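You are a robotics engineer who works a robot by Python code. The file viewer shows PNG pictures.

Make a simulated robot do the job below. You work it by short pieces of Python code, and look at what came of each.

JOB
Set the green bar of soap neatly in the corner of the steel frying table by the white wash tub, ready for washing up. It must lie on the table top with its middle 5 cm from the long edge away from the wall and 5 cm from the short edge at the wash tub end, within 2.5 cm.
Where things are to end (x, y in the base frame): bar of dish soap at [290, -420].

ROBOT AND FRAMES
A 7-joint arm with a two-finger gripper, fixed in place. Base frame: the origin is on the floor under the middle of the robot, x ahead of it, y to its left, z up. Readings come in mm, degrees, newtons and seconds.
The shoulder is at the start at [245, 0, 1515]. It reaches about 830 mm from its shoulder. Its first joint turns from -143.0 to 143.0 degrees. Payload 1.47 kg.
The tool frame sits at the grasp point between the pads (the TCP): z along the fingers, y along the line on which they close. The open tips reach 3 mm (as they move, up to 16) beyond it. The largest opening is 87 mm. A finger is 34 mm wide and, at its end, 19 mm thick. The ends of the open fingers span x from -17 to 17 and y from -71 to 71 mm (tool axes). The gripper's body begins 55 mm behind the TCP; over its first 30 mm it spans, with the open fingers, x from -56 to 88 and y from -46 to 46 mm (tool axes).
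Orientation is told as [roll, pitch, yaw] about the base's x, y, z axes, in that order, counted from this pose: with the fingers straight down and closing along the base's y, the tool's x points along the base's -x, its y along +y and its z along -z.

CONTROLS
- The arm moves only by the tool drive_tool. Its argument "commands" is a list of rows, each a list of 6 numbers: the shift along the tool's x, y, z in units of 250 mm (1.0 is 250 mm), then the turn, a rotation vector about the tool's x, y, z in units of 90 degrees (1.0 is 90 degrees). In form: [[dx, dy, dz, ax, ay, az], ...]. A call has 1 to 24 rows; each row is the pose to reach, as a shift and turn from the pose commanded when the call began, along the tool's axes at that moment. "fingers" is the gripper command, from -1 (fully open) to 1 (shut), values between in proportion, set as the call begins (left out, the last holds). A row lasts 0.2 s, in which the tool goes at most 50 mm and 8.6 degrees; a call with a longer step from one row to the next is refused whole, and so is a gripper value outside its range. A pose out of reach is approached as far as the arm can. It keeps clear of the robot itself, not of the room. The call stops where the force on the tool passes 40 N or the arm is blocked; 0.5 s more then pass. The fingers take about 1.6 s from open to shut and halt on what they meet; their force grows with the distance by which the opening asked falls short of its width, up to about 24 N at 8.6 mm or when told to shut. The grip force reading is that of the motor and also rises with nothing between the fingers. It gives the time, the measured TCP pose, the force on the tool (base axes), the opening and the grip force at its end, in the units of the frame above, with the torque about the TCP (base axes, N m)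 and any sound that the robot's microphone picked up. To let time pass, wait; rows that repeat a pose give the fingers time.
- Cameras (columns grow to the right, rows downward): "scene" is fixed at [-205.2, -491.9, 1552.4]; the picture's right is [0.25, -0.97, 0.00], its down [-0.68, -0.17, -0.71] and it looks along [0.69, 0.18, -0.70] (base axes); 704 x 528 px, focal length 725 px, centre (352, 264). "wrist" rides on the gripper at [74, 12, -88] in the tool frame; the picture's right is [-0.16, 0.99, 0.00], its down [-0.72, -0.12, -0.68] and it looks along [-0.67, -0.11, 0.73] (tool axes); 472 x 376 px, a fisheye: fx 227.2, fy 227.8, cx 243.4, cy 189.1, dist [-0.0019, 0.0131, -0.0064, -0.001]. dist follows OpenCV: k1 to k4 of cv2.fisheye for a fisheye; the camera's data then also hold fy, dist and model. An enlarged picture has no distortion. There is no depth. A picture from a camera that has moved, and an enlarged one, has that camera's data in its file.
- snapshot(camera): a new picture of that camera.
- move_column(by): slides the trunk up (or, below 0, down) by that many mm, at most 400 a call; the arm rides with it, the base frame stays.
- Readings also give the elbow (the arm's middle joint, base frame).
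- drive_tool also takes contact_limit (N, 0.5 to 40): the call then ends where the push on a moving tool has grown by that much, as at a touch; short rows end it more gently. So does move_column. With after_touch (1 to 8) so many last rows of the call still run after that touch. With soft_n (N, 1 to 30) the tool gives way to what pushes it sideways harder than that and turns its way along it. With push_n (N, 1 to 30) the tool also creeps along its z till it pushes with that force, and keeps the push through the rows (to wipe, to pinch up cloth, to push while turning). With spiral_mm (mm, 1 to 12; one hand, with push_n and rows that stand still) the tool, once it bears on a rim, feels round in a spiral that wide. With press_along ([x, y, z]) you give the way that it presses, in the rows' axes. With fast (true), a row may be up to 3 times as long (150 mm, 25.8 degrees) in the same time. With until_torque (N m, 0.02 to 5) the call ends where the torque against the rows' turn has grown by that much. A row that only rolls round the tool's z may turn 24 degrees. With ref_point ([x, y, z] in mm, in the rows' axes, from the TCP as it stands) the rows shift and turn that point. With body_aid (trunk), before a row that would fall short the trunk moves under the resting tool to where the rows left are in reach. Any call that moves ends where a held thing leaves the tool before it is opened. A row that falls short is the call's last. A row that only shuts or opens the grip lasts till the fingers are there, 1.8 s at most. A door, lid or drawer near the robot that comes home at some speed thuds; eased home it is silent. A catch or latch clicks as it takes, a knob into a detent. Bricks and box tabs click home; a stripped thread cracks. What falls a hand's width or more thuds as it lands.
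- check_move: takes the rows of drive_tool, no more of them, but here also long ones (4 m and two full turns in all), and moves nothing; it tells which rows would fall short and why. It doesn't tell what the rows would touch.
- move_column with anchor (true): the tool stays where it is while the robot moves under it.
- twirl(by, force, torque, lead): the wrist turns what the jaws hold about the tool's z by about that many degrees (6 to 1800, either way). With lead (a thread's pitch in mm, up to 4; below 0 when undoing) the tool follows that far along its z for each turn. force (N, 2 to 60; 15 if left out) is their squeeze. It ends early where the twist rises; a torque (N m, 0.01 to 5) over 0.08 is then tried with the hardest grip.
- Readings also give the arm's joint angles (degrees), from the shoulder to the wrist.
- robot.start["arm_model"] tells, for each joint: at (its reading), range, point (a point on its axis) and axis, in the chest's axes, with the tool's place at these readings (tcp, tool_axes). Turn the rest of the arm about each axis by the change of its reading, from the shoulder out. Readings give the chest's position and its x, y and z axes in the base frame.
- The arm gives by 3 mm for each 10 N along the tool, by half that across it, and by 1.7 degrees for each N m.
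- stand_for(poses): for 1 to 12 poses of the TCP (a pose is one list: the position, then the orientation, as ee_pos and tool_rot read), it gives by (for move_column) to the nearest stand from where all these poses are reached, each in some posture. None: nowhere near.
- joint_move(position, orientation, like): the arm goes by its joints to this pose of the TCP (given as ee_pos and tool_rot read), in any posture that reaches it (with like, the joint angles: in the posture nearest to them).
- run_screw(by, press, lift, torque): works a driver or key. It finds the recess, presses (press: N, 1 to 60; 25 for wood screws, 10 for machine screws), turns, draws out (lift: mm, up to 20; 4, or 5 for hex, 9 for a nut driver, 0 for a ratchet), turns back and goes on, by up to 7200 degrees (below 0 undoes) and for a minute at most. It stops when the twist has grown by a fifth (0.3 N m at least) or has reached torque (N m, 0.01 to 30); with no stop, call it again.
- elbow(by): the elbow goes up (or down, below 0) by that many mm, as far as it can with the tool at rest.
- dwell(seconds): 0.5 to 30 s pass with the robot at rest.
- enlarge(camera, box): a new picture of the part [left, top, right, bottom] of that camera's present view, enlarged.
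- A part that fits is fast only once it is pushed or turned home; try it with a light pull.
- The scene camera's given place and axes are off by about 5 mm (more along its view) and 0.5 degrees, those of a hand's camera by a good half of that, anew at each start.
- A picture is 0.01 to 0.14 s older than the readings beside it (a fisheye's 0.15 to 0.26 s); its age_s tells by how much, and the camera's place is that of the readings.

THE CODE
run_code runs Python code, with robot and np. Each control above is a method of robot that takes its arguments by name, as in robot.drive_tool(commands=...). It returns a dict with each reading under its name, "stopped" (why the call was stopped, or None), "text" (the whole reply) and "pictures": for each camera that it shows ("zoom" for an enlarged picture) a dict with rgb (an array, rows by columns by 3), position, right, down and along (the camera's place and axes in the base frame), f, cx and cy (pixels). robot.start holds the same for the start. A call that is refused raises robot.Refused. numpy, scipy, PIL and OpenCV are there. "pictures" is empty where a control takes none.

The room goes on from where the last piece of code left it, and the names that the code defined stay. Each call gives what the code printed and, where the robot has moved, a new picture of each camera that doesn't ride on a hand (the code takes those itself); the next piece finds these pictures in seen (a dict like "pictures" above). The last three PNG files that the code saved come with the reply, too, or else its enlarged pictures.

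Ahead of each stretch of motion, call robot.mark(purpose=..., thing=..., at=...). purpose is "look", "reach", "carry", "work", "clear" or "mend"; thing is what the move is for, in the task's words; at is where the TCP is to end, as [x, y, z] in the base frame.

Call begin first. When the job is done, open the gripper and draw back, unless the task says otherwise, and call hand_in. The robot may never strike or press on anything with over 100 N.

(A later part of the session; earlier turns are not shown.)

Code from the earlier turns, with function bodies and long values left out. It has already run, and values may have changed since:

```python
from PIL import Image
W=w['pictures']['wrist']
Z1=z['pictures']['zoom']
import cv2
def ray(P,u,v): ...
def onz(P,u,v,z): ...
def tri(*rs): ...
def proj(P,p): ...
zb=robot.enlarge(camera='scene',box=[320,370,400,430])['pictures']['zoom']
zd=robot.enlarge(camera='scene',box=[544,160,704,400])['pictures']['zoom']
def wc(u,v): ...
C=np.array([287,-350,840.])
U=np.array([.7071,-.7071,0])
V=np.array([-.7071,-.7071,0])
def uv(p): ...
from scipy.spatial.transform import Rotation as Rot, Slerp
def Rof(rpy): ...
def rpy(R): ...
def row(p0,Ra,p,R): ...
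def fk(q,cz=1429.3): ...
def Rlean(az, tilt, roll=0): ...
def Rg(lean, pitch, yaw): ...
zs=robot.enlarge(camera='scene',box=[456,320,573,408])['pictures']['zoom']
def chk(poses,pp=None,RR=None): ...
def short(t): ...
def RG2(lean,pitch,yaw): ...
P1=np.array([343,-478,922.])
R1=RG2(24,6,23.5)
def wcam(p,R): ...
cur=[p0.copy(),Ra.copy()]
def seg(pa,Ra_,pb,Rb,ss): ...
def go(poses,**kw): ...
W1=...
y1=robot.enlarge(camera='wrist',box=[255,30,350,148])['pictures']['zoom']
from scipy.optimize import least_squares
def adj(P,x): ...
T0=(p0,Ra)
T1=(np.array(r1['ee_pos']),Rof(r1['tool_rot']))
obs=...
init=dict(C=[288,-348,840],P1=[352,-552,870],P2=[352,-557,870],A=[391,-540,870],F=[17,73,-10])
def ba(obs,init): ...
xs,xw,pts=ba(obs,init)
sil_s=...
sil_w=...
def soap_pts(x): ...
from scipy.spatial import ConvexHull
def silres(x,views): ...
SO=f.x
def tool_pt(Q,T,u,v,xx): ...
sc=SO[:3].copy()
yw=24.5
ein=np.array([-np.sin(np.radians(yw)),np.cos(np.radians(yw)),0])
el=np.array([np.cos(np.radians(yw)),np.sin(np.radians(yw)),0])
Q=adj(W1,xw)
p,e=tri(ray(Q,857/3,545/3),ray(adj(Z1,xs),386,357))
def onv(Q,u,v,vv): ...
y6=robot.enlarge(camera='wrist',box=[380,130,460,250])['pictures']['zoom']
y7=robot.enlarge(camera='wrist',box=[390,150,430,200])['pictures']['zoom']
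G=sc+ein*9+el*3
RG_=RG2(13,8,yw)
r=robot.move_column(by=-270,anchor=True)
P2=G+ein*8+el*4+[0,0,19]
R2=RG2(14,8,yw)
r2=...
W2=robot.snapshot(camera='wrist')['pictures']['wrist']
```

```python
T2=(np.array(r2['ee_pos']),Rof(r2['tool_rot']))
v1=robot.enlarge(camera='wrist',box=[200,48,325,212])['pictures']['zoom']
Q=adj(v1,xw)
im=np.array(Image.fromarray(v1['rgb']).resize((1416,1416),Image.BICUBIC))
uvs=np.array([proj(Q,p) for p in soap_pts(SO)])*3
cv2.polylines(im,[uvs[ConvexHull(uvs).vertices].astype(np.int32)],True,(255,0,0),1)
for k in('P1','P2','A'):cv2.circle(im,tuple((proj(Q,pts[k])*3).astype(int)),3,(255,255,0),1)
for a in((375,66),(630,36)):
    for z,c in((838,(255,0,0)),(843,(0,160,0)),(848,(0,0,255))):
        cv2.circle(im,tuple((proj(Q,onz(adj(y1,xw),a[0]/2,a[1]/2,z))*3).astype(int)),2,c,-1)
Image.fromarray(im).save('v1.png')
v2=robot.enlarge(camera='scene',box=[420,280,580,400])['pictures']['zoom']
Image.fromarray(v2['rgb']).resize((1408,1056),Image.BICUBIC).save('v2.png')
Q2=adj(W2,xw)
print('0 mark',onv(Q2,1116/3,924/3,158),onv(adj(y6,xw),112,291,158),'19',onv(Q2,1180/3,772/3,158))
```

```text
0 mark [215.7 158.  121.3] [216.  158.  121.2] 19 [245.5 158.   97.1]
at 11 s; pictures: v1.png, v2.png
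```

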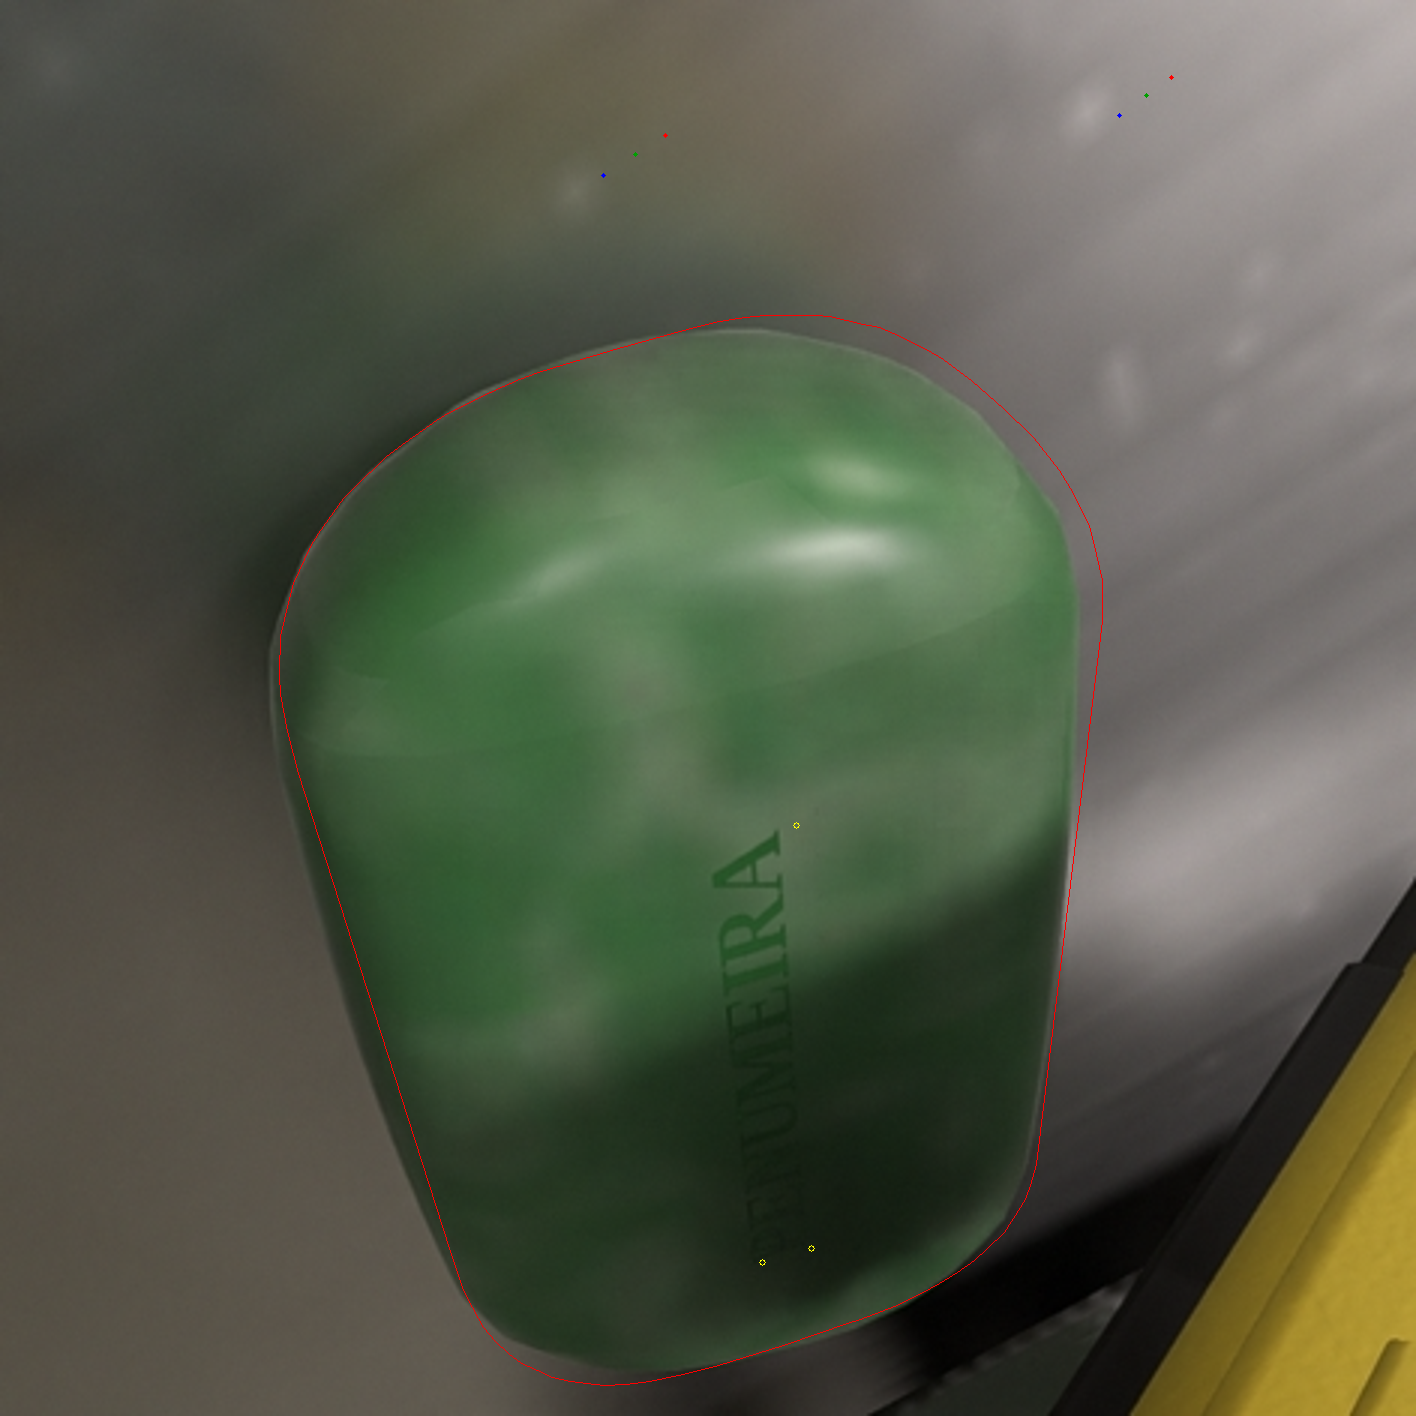

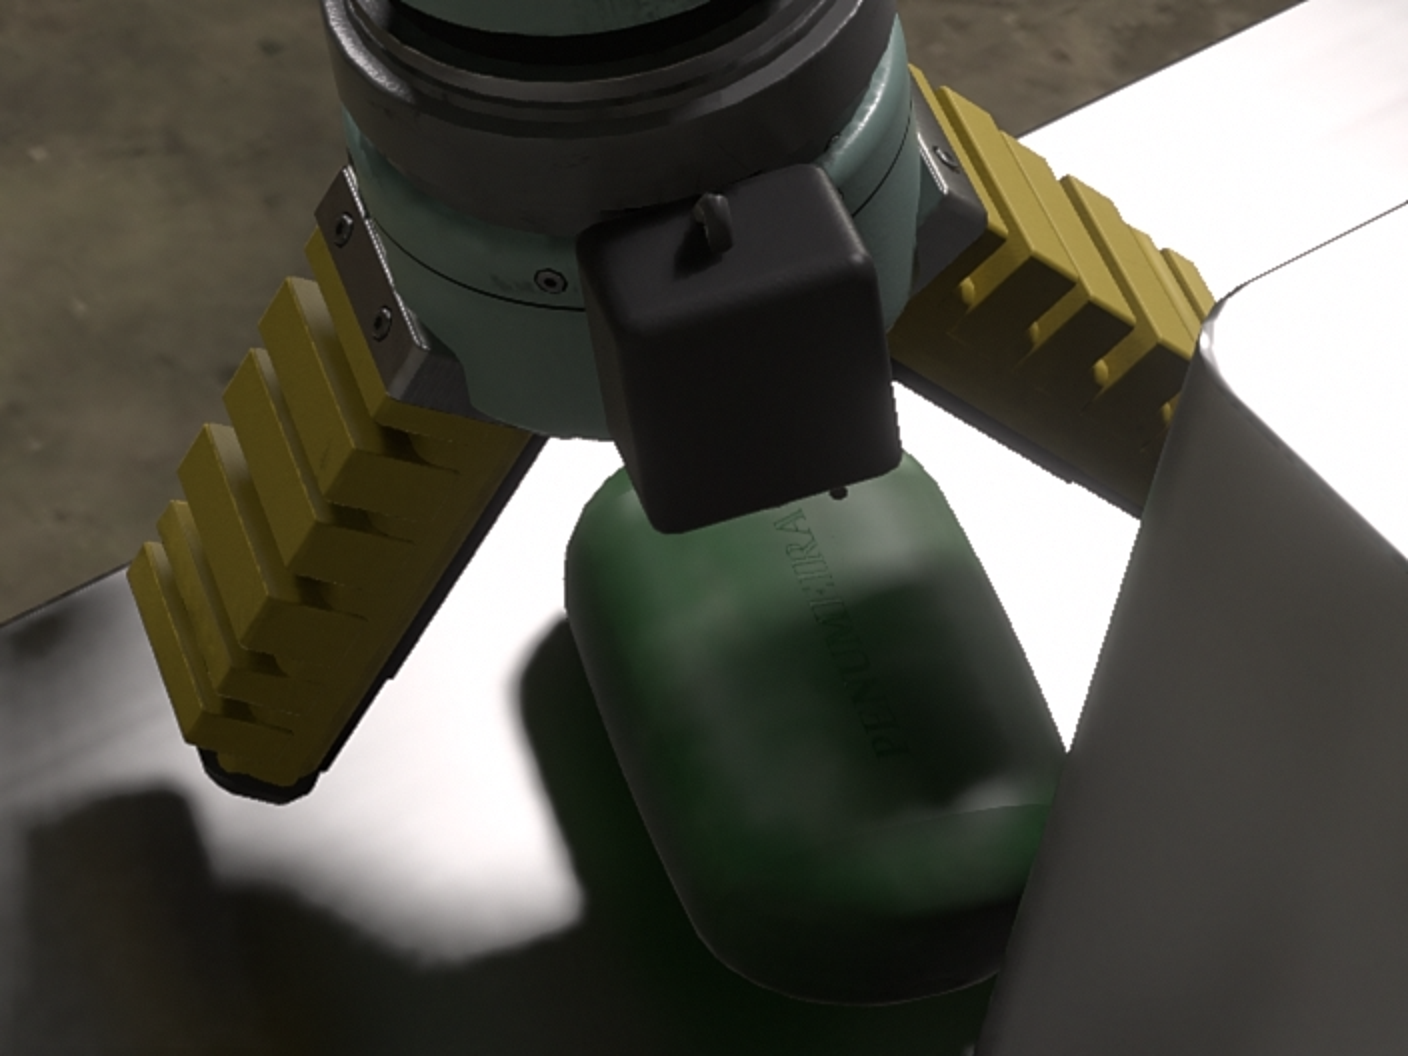

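```python
obs2=obs+[('A','w',v1,(778/3,831/3),None),
('S1','w',y1,(375/2,66/2),None),('S1','w',v1,(574/3,190/3),None),
('S2','w',y1,(630/2,35/2),None),('S2','w',v1,(1087/3,110/3),None),
('S3','w',y1,(786/2,408/2),None),
('F','s',v2,(128/2,570/2),(T2,(1,-1))),('F','s',v2,(188/2,741/2),(T2,(-1,-1)))]
obs2=[o for o in obs2 if o[0]!='S3']
init2=dict(init,S1=[440,-520,848],S2=[450,-560,848])
xs2,xw2,pts2=ba(obs2,init2)
for a in((663,201),(573,314)):
    p=onz(adj(zb,xs),*a,846);print(p.round(1),proj(Q2,p))
v3=robot.enlarge(camera='wrist',box=[60,150,130,230])['pictures']['zoom']
def boost(a):
    g=a.astype(float).mean(2);g=cv2.GaussianBlur(g,(0,0),1.2);b=cv2.GaussianBlur(g,(0,0),10)
    return np.clip(128+(g/b-1)*1200,0,255).astype(np.uint8)
v4=robot.enlarge(camera='wrist',box=[130,20,330,200])['pictures']['zoom']
Image.fromarray(boost(v4['rgb'])).resize((944,944),Image.BICUBIC).save('v4.png')
v5=robot.enlarge(camera='wrist',box=[10,205,40,235])['pictures']['zoom']
Image.fromarray(v5['rgb']).resize((944,944),Image.BICUBIC).save('v5.png')
Image.fromarray(boost(y1['rgb'])).resize((944,944),Image.BICUBIC).save('y1b.png')
```

```text
[-2.65 -1.87  8.99  0.23  0.47 -0.47 -1.59  1.51  5.35  0.08  0.4  -0.2 ] cost 11.613257918571497
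[ 0.6 -0.1  1.  -0.1  0.2  0.1  0.4 -0.3  0.1 -0.1  0.3 -0.5 -0.4  0.1
 -0.2  0.  -0.6  0.1 -0.8  0.1  0.2  0.8  0.4  0.9 -0.3  0.1 -0.  -0.7
 -0.5  0.4  0.3  0.2 -0.8 -0.4  0.3  0.   0.   0.  -0.  -0.  -0.8 -0.9
  0.7  1.1 -0.3 -0.6 -0.3 -0.1]
C [ 289.8 -352.   845.2] [0.5 0.6 1.7]
P1 [ 354.4 -555.6  880.2] [0.6 0.9 1.6]
P2 [ 356.1 -559.4  880.3] [0.6 0.9 1.6]
A [ 395.  -541.5  880.4] [0.5 0.8 1.5]
F [ 16.8  73.7 -16. ] [0.3 0.3 1.5]
S1 [ 420.2 -528.1  853. ] [0.6 1.  1.7]
S2 [ 430.4 -560.8  851.9] [0.6 1.4 1.8]
[ 303.3 -421.5  846. ] [ 76.21117658 209.97621036]
[ 282.6 -413.8  846. ] [ 75.07436033 225.35367513]
at 11 s; pictures: v4.png, v5.png, y1b.png
```

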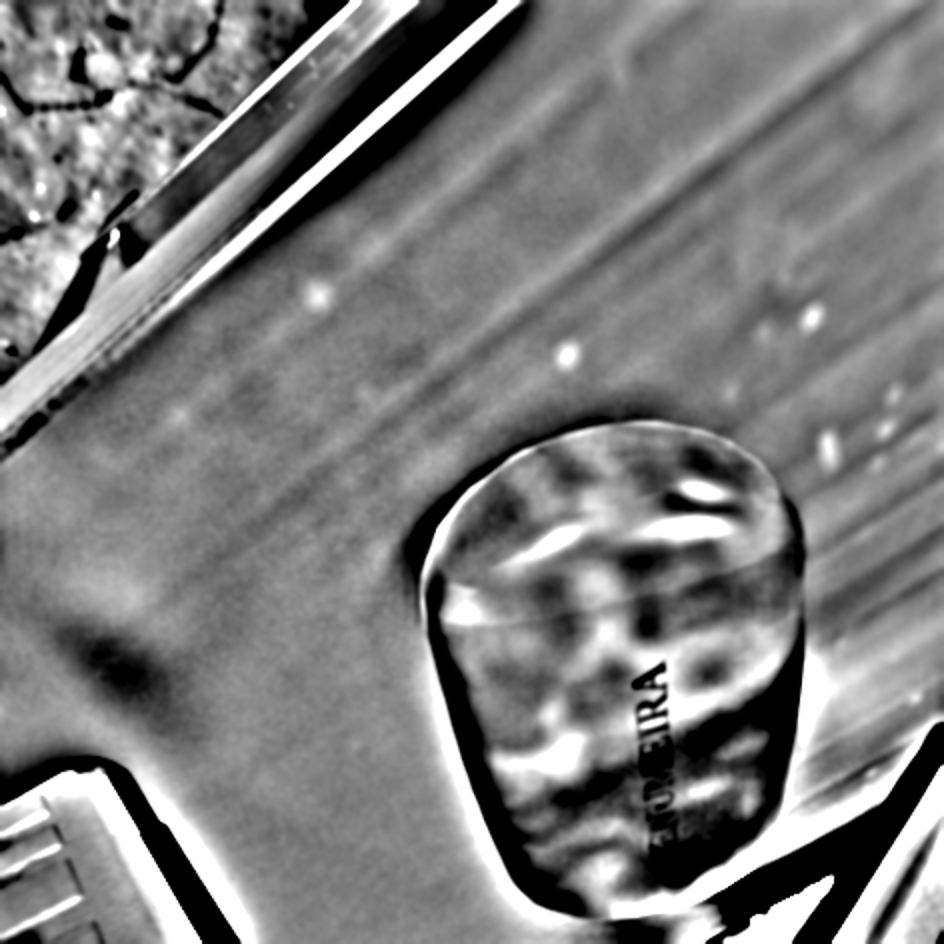

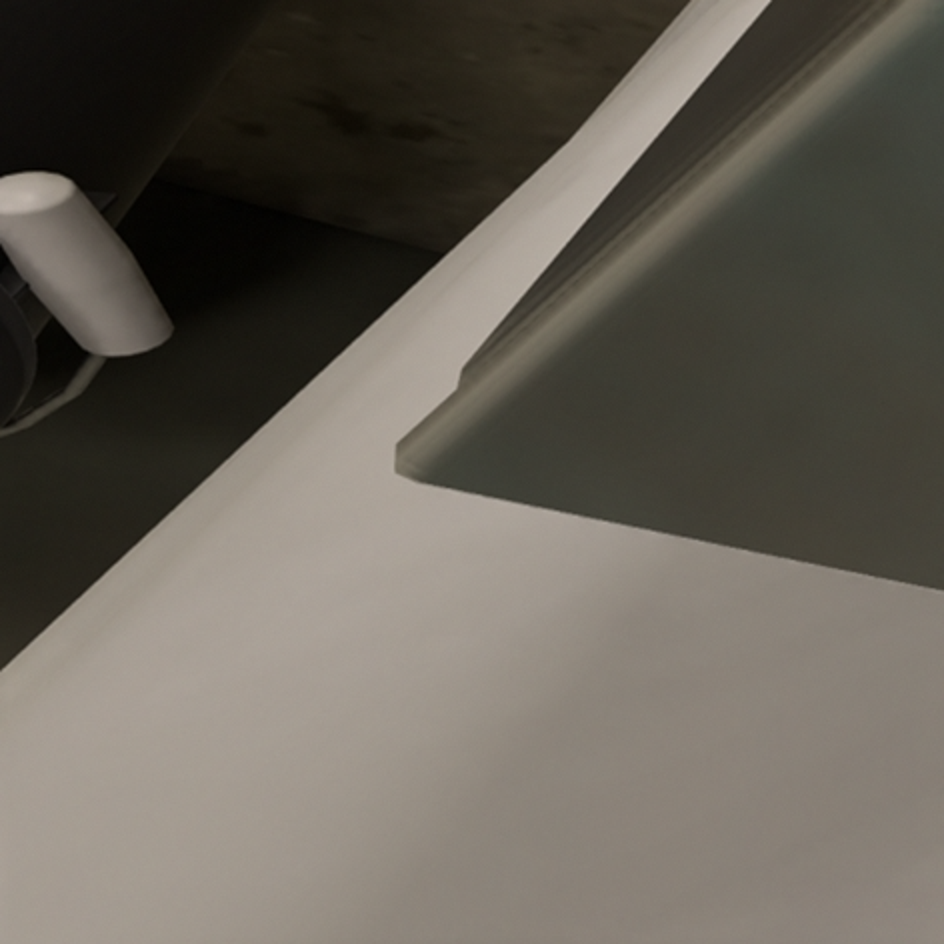

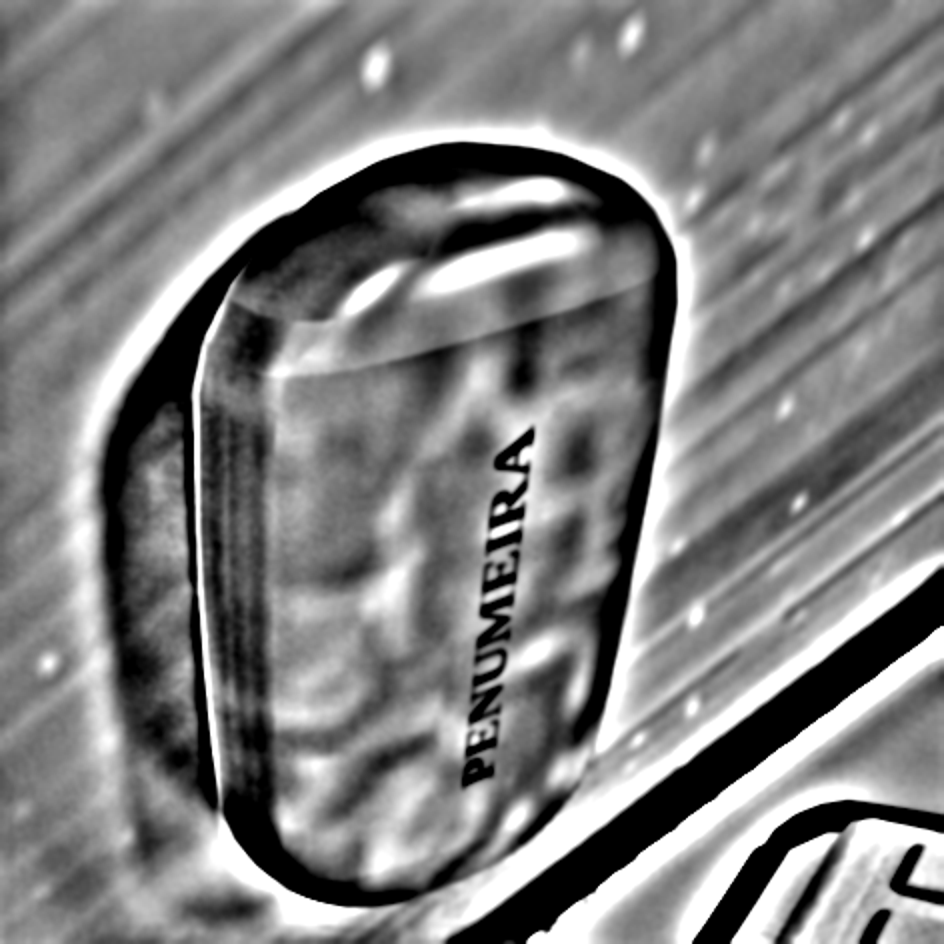

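```python
Ts=[T0,T1,T2]
def which(P):
    return int(np.argmin([np.linalg.norm(P['position']-(T[0]+T[1]@[74,12,-88])) for T in Ts]))
obs3=obs2+[('C','w',v5,(415/2,478/2),None)]
names=list(init2)
def mv(Q,T,e):
    Rr=Rot.from_rotvec(e[3:],degrees=True).as_matrix();Q=dict(Q)
    Q['position']=T[0]+e[:3]+Rr@(Q['position']-T[0])
    for k in('right','down','along'):Q[k]=Rr@Q[k]
    return Q
for T,P in zip(Ts,(W,W1,W2)): print((T[1].T@(P['position']-T[0])).round(1),(T[1].T@P['along']).round(3),(T[1].T@P['right']).round(3))
def res(x):
    E=x[-18:].reshape(3,6);pt={n:x[12+3*i:15+3*i] for i,n in enumerate(names)}
    out=list(x[0:3]/[4,4,7])+list(x[3:6]/.4)+list(x[6:9]/[2,2,3.5])+list(x[9:12]/.25)+list((E/[.8,.8,.8,.25,.25,.25]).ravel())
    for n,c,P,uv_,T in obs3:
        p=pt[n];Q=adj(P,x[:6] if c=='s' else x[6:12])
        if T:
            k=[i for i in range(3) if Ts[i] is T[0]][0]
            p=Ts[k][0]+E[k,:3]+Rot.from_rotvec(E[k,3:],degrees=True).apply(Ts[k][1]@(p*[T[1][0],T[1][1],1]))
        if c=='w':k=which(P);Q=mv(Q,Ts[k],E[k])
        out+=list((proj(Q,p)-uv_)/P['f']*np.linalg.norm(p-P['position'])/(0.5 if T or n=='C' else .25))
    out+=[(pt['C'][2]-pt['S1'][2])/.5,(pt['S2'][2]-pt['S1'][2])/.1]
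    out+=[(tool_pt2(adj(W1,x[6:12]),T1,1105/3,392/3,16)[2]-3)/1.5]
    return np.array(out)
def tool_pt2(Q,T,u,v,xx):
    o,d=ray(Q,u,v);ot=T[1].T@(o-T[0]);dt=T[1].T@d
    return ot+dt*(xx-ot[0])/dt[0]
s=least_squares(res,np.r_[np.zeros(12),np.concatenate([pts2[n] for n in names]),np.zeros(18)])
sd=np.sqrt(np.diag(np.linalg.inv(s.jac.T@s.jac)))
print(s.cost,s.x[:12].round(2));print(s.x[-18:].reshape(3,6).round(2))
for i,n in enumerate(names):print(n,s.x[12+3*i:15+3*i].round(1),sd[12+3*i:15+3*i].round(1))
xs,xw=s.x[:6],s.x[6:12];E=s.x[-18:].reshape(3,6)
print('tip',tool_pt2(adj(W1,xw),T1,1105/3,392/3,16))
pts={n:s.x[12+3*i:15+3*i] for i,n in enumerate(names)}
sil_v=np.array([(750,328),(880,354),(980,412),(1058,510),(1078,600),(1072,800),(1048,1040),(1010,1210),(930,1290),(800,1345),(660,1370),(510,1338),(460,1290),(380,1110),(310,890),(270,670),(300,555),(370,468),(470,394),(600,348)])/3
views=[(adj(zs,xs),sil_s),(mv(adj(y1,xw),T1,E[1]),sil_w),(mv(adj(v1,xw),T2,E[2]),sil_v)]
f=least_squares(lambda x:silres(x,views),SO,diff_step=1e-4);print(f.x.round(1),np.abs(f.fun).max());SO=f.x
```

```text
[ 72.4  11.1 -89.7] [-0.671 -0.108  0.734] [-0.157  0.988  0.002]
[ 73.   12.  -90.7] [-0.672 -0.108  0.733] [-0.159  0.987 -0.   ]
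[ 73.8  11.5 -87.8] [-0.672 -0.106  0.733] [-0.157  0.988 -0.001]
33.73320552348988 [-0.78 -1.13  3.67  0.27  0.31 -0.53 -0.76 -0.02  4.96 -0.13  0.01 -0.21]
[[-0.18  0.25 -0.3   0.37  0.05  0.21]
 [-0.27 -0.13  0.74  0.18  0.71  0.63]
 [ 0.39 -0.17 -0.41  0.24 -0.19 -0.83]]
C [ 287.8 -351.7  846.3] [0.9 0.9 1.5]
P1 [ 354.7 -556.3  879. ] [0.7 0.9 1.4]
P2 [ 356.5 -560.1  879.1] [0.7 0.9 1.4]
A [ 395.7 -542.1  878.7] [0.7 0.9 1.4]
F [ 17.1  74.1 -14.7] [0.2 0.4 1.3]
S1 [ 420.6 -530.8  846.8] [0.7 1.  1.5]
S2 [ 431.  -563.8  846.8] [0.8 1.1 1.5]
tip [16.         63.15785303  2.64108064]
[ 375.2 -549.2  862.7   24.7   43.5   27.5   20.     2.5   23.4    2.4] 1.3775028375342715
at 11 s; pictures: none, as the robot has not moved
```

```python
sc=SO[:3].copy();G=sc+ein*7.5+el*3;G[2]=873.3
r=go(seg(cur[0],cur[1],G,RG_,[.55,1]),contact_limit=5);print(G)
if r['stopped'] is None and np.linalg.norm(np.array(r['ee_pos'])-G)<5:
    r3=go([(G,RG_)],fingers=1)
W3=robot.snapshot(camera='wrist')['pictures']['wrist']
Image.fromarray(W3['rgb']).resize((1416,1128),Image.LANCZOS).save('w3.png')
v6=robot.enlarge(camera='scene',box=[420,280,580,400])['pictures']['zoom']
Image.fromarray(v6['rgb']).resize((1408,1056),Image.BICUBIC).save('v6.png')
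```

```text
clock: 12.1
ee_pos: [375.4, -541.3, 872.2]
tool_rot: [13.0, -8.0, -157.4]
wrist_force: [0.1, -0.4, 0.1]
torque: [0.01, -0.01, 0.03]
finger_gap: 86.7
gripper_force: 0.0
joint angles: [66.4, 30.2, 5.0, 0.2, -5.9, -25.8, 80.6]
elbow: [345.6, -327.9, 1099.5]
joints allow a turn about the tool's z of: [90.0, -250.0]
trunk travel left (down, up): [-535.0, 705.0]
chest position: [0.1, 0.5, 1160.0]
chest axes: [[1.0, 0.0, 0.0001], [0.0, 1.0, 0.0001], [-0.0001, -0.0001, 1.0]]
[ 374.79559841 -541.12941105  873.3       ]
clock: 14.6
ee_pos: [376.4, -541.6, 874.7]
tool_rot: [13.3, -7.8, -157.2]
wrist_force: [-0.4, 2.0, 6.0]
mean force: [-0.54, 1.83, 4.18]
torque: [-0.02, 0.0, -0.02]
finger_gap: 44.4
gripper_force: 26.4
joint angles: [65.1, 30.2, 6.0, 0.3, -5.6, -25.9, 79.8]
elbow: [348.2, -331.7, 1099.3]
joints allow a turn about the tool's z of: [90.0, -250.0]
trunk travel left (down, up): [-535.0, 705.0]
chest position: [0.3, 0.2, 1160.0]
chest axes: [[1.0, 0.0, 0.0003], [0.0, 1.0, -0.0003], [-0.0003, 0.0003, 1.0]]
at 15 s; pictures: scene, w3.png, v6.png
```

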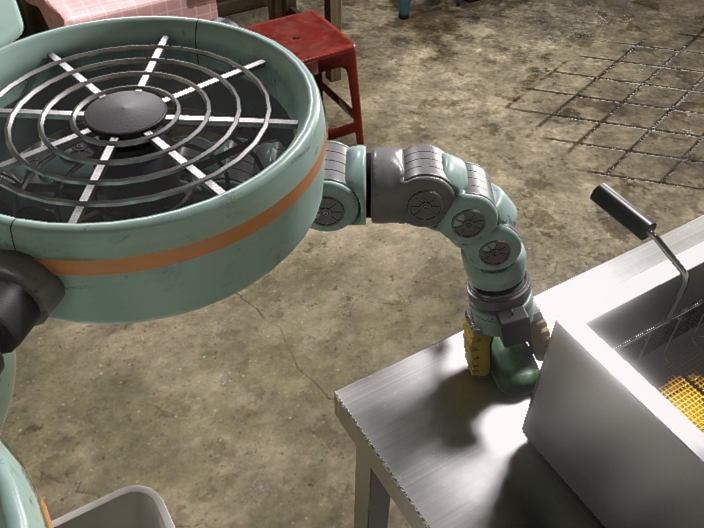

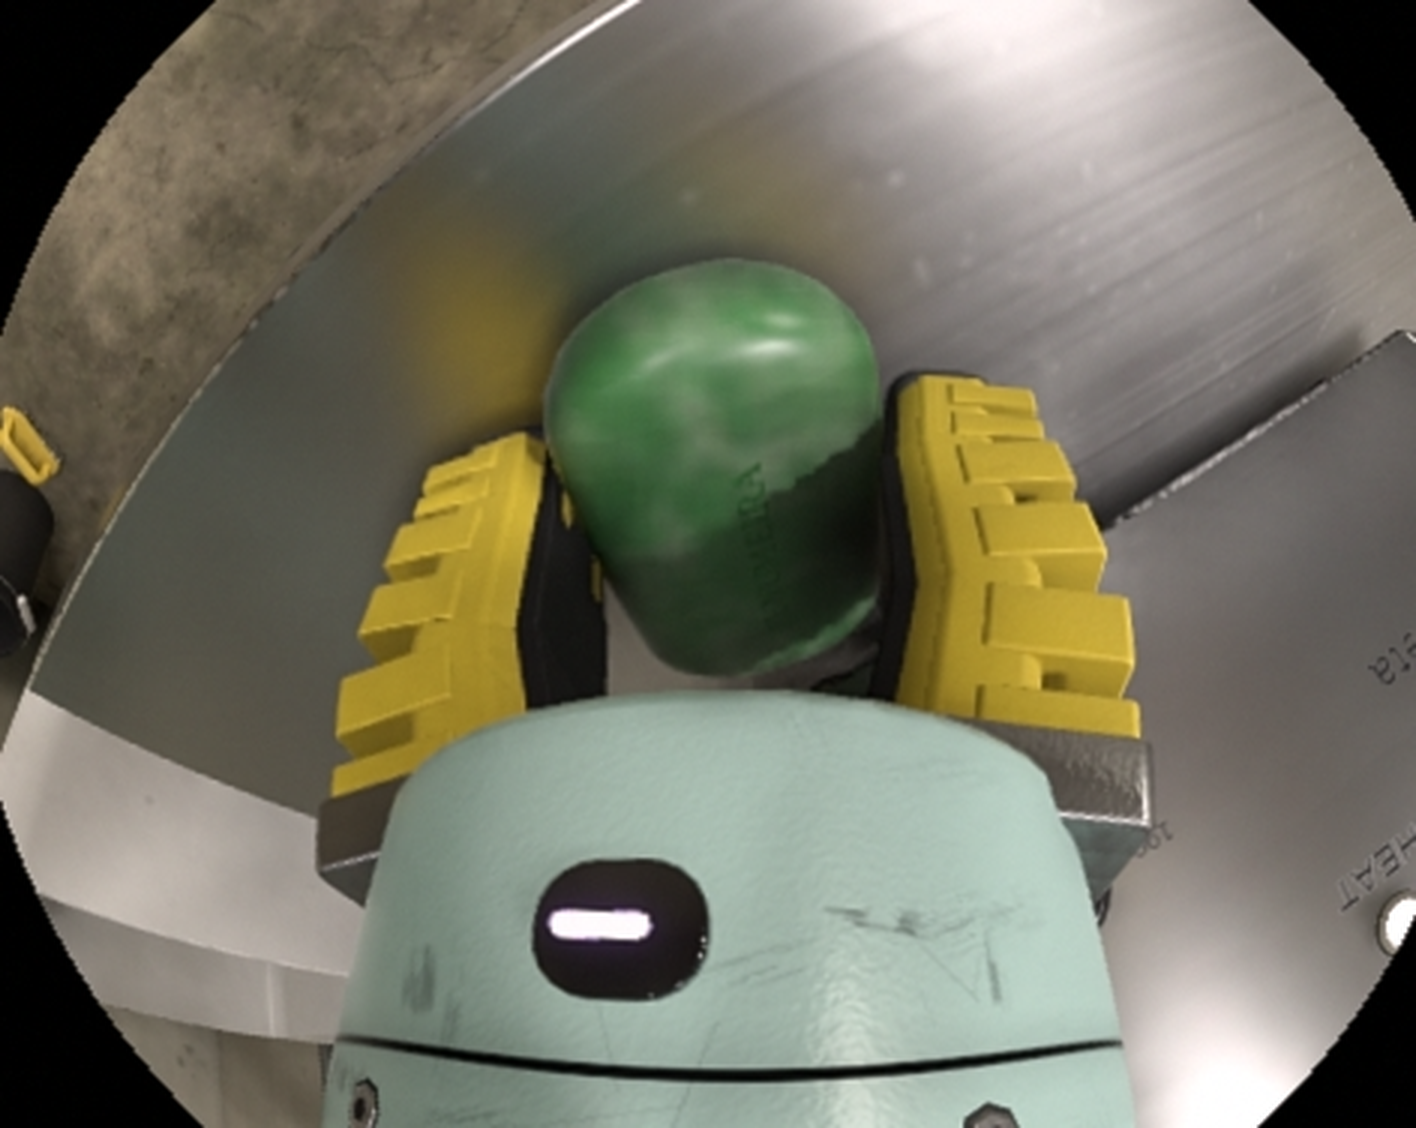

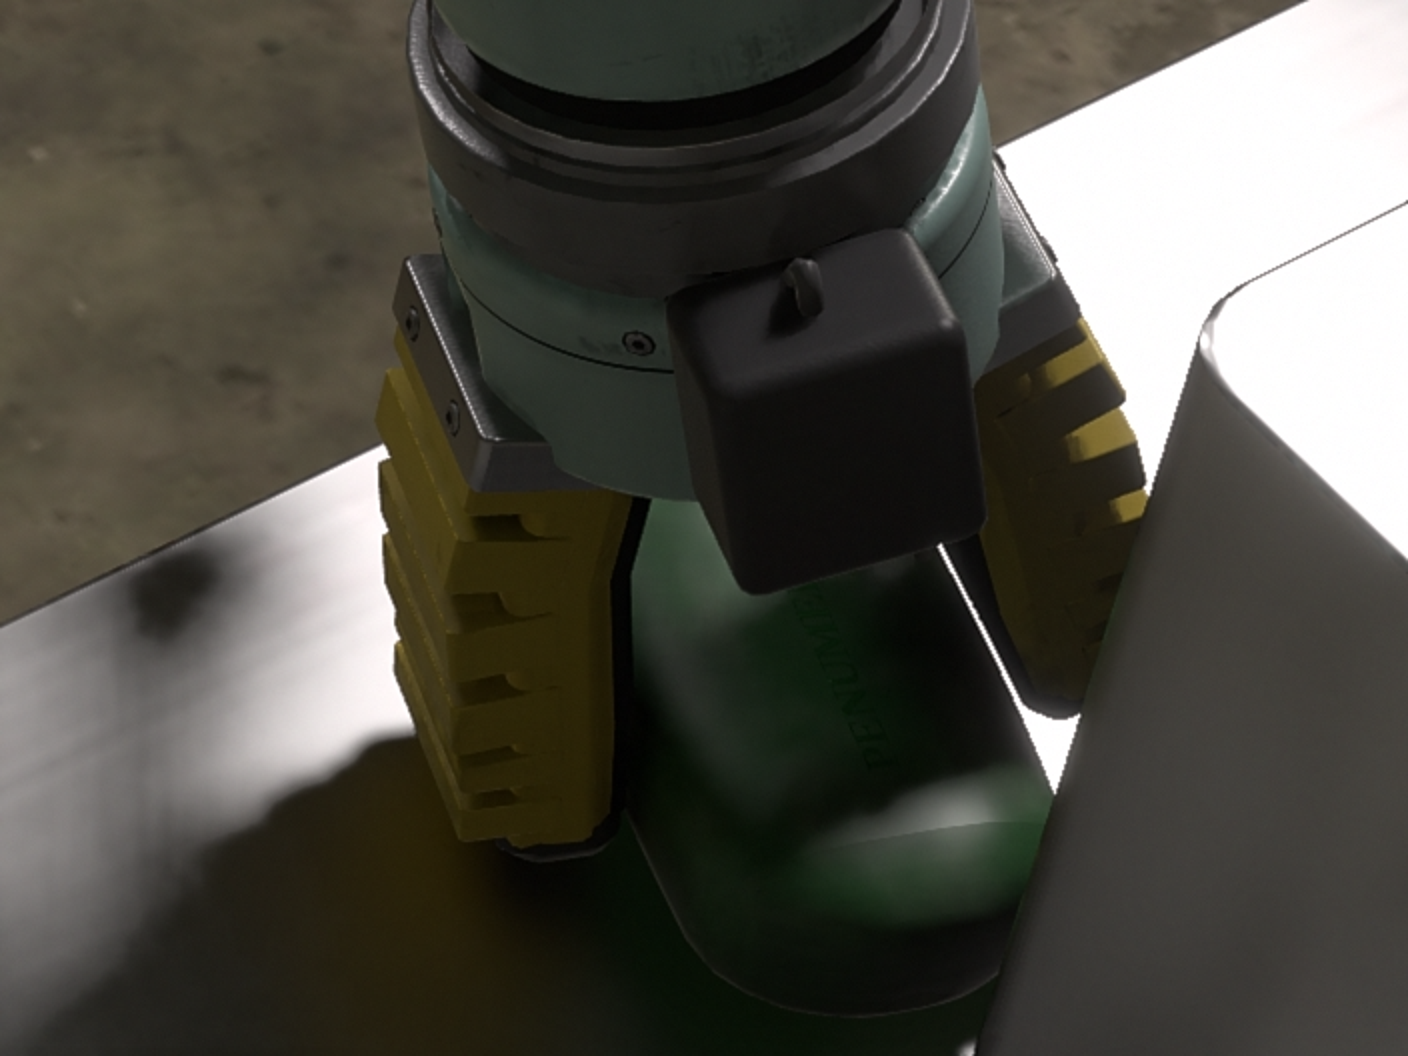

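```python
Q3=adj(W3,xw)
a_now=onz(Q3,760/3,462/3,879);p_now=onz(adj(v6,xs),880/2,763/2,879)
print(a_now-pts['A'],p_now-pts['P2'])
shift=((a_now-pts['A'])+(p_now-pts['P2']))/2;shift[2]=0
sc_now=sc+shift
Rz=Rot.from_euler('z',45-yw,degrees=True).as_matrix()
PL=np.array([289.5,-420.5,sc[2]])+Rz@(G-sc_now);RP=Rz@RG_
print(sc_now,PL)
sv=[0.02,.12,.3,.52,.74,.9,.98,1];hv=[9,17,22,23,21,17,11,6]
ps=[(p+[0,0,h],R) for (p,R),h in zip(seg(G,RG_,PL,RP,sv),hv)]
t=chk(ps+[(PL,RP)],*cur);print(t)
if 'every row' in t:
    robot.mark(purpose='carry',thing='green bar of soap',at=[round(float(v)) for v in PL])
    r4=go(ps)
    W4=robot.snapshot(camera='wrist')['pictures']['wrist']
    Image.fromarray(W4['rgb']).resize((1416,1128),Image.LANCZOS).save('w4.png')
    v7=robot.enlarge(camera='scene',box=[310,330,470,450])['pictures']['zoom']
    Image.fromarray(v7['rgb']).save('v7.png')
```

```text
[-0.72224377  2.79616777  0.28374978] [-2.41401957  3.69805829 -0.10953256]
[ 373.60778224 -545.95108728  862.72021652] [ 288.92400776 -415.56768798  873.3       ]
every row is in reach
clock: 17.2
ee_pos: [289.4, -414.5, 878.1]
tool_rot: [13.0, -7.7, -136.7]
wrist_force: [0.2, -0.2, -1.5]
torque: [0.04, -0.03, 0.01]
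finger_gap: 43.3
gripper_force: 25.4
joint angles: [64.2, 12.1, 34.1, 24.7, 68.1, -38.4, 78.6]
elbow: [193.1, -233.9, 1022.8]
joints allow a turn about the tool's z of: [90.0, -250.0]
trunk travel left (down, up): [-535.0, 705.0]
chest position: [0.5, -0.2, 1161.6]
chest axes: [[1.0, 0.0, 0.0], [0.0, 1.0, 0.0], [0.0, 0.0, 1.0]]
at 17 s; pictures: scene, w4.png, v7.png
```

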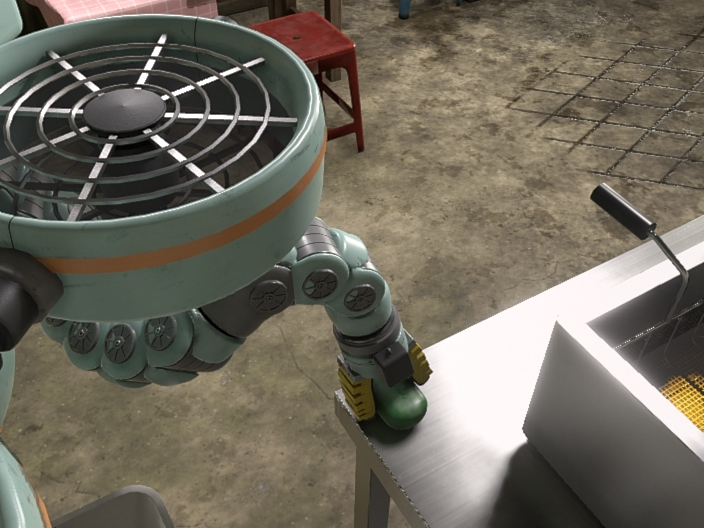

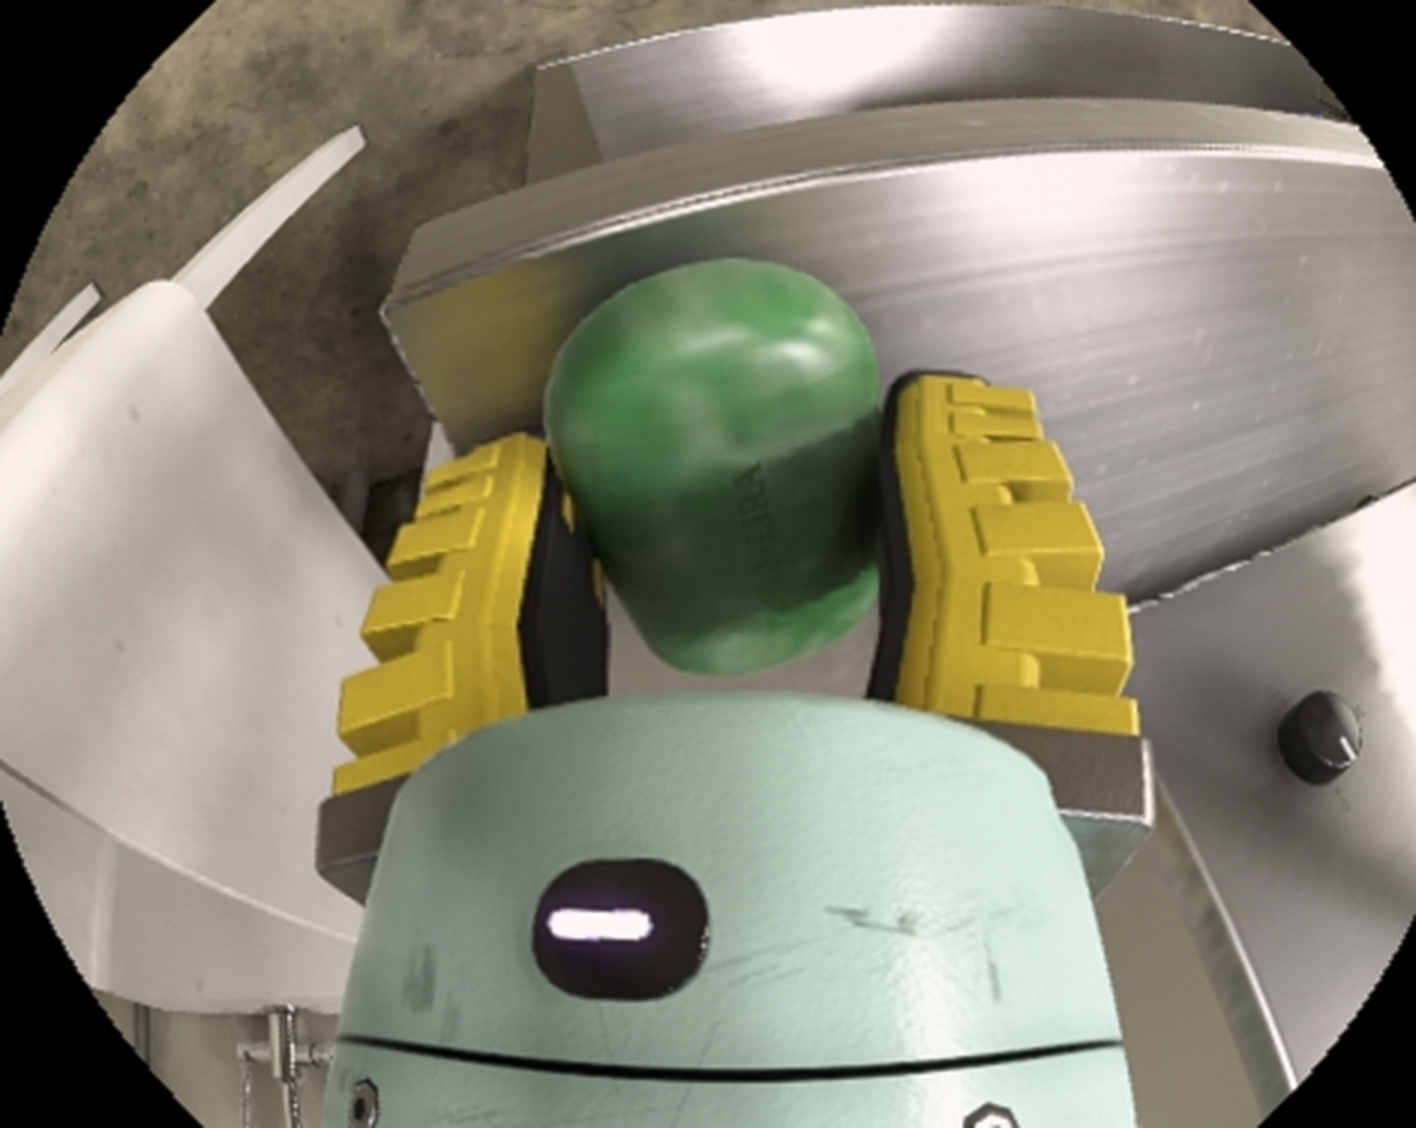

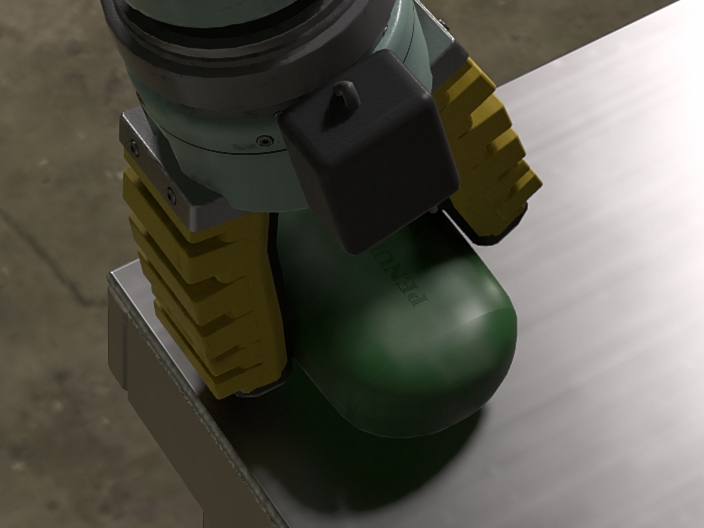

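```python
Q4=adj(W4,xw)
c4=onz(Q4,384/3,312/3,847);a4=onz(Q4,759/3,461/3,883.5);p4=onz(adj(v7,xs),427,300,883.5)
mid=(a4+p4)/2+Rz@(sc-(pts['A']+pts['P2'])/2)
print('corner',c4.round(1),'soap',mid.round(1),(mid-c4)@U,(mid-c4)@V)
assert np.hypot(mid[0]-290,mid[1]+420)<6
r=go(seg(cur[0],cur[1],PL-[0,0,.5],RP,[.5,.8,1]),contact_limit=3)
if r['wrist_force'][2]>-0.5 or r['stopped']:
    robot.mark(purpose='clear',thing='green bar of soap',at=[289,-416,1015])
    r=robot.drive_tool(commands=[[0]*6],fingers=-1);print(r['text'])
    if r['finger_gap']>75:
        r5=robot.move_column(by=140);print(r5['text'])
W5=robot.snapshot(camera='wrist')['pictures']['wrist']
Image.fromarray(W5['rgb']).resize((1416,1128),Image.LANCZOS).save('w5.png')
v8=robot.enlarge(camera='scene',box=[310,330,470,450])['pictures']['zoom']
Image.fromarray(v8['rgb']).resize((1408,1056),Image.BICUBIC).save('v8.png')
```

```text
corner [ 287.6 -353.7  847. ] soap [ 288.8 -421.2  867.3] 48.605916584283925 46.92099639249605
clock: 18.4
ee_pos: [288.4, -413.8, 875.2]
tool_rot: [13.0, -7.8, -136.8]
wrist_force: [-0.5, 0.5, 1.4]
torque: [0.0, 0.0, 0.02]
finger_gap: 43.3
gripper_force: 25.6
joint angles: [64.5, 11.8, 34.1, 24.8, 68.1, -38.1, 78.8]
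elbow: [191.7, -237.2, 1019.1]
joints allow a turn about the tool's z of: [90.0, -250.0]
trunk travel left (down, up): [-537.0, 703.0]
chest position: [0.5, -0.2, 1161.6]
chest axes: [[1.0, 0.0, 0.0], [0.0, 1.0, 0.0], [0.0, 0.0, 1.0]]
stopped in row 3: the force on the tool changed by as much as was asked; the commanded pose now lies on the row's line, as far along as the tool got
clock: 19.6
ee_pos: [288.4, -413.8, 875.2]
tool_rot: [13.0, -7.8, -136.8]
wrist_force: [-0.4, 0.1, 0.3]
mean force: [0.37, -0.04, 0.17]
torque: [0.03, -0.01, 0.0]
finger_gap: 86.8
gripper_force: 0.0
joint angles: [64.5, 11.8, 34.1, 24.8, 68.1, -38.1, 78.8]
elbow: [191.7, -237.2, 1019.1]
joints allow a turn about the tool's z of: [90.0, -250.0]
trunk travel left (down, up): [-537.0, 703.0]
chest position: [0.5, -0.2, 1161.6]
chest axes: [[1.0, 0.0, 0.0], [0.0, 1.0, 0.0], [0.0, 0.0, 1.0]]
clock: 21.7
ee_pos: [289.3, -413.8, 1014.9]
tool_rot: [13.0, -7.8, -136.8]
wrist_force: [-0.5, -0.7, 0.7]
torque: [-0.02, -0.01, 0.01]
finger_gap: 86.8
gripper_force: 0.0
joint angles: [64.5, 11.8, 34.0, 24.8, 68.0, -38.1, 78.8]
elbow: [189.4, -235.6, 1158.8]
trunk travel left (down, up): [-677.0, 563.0]
chest position: [-0.4, 0.4, 1300.9]
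chest axes: [[1.0, 0.0, 0.0001], [0.0, 1.0, 0.0], [-0.0001, 0.0, 1.0]]
at 22 s; pictures: scene, w5.png, v8.png
```

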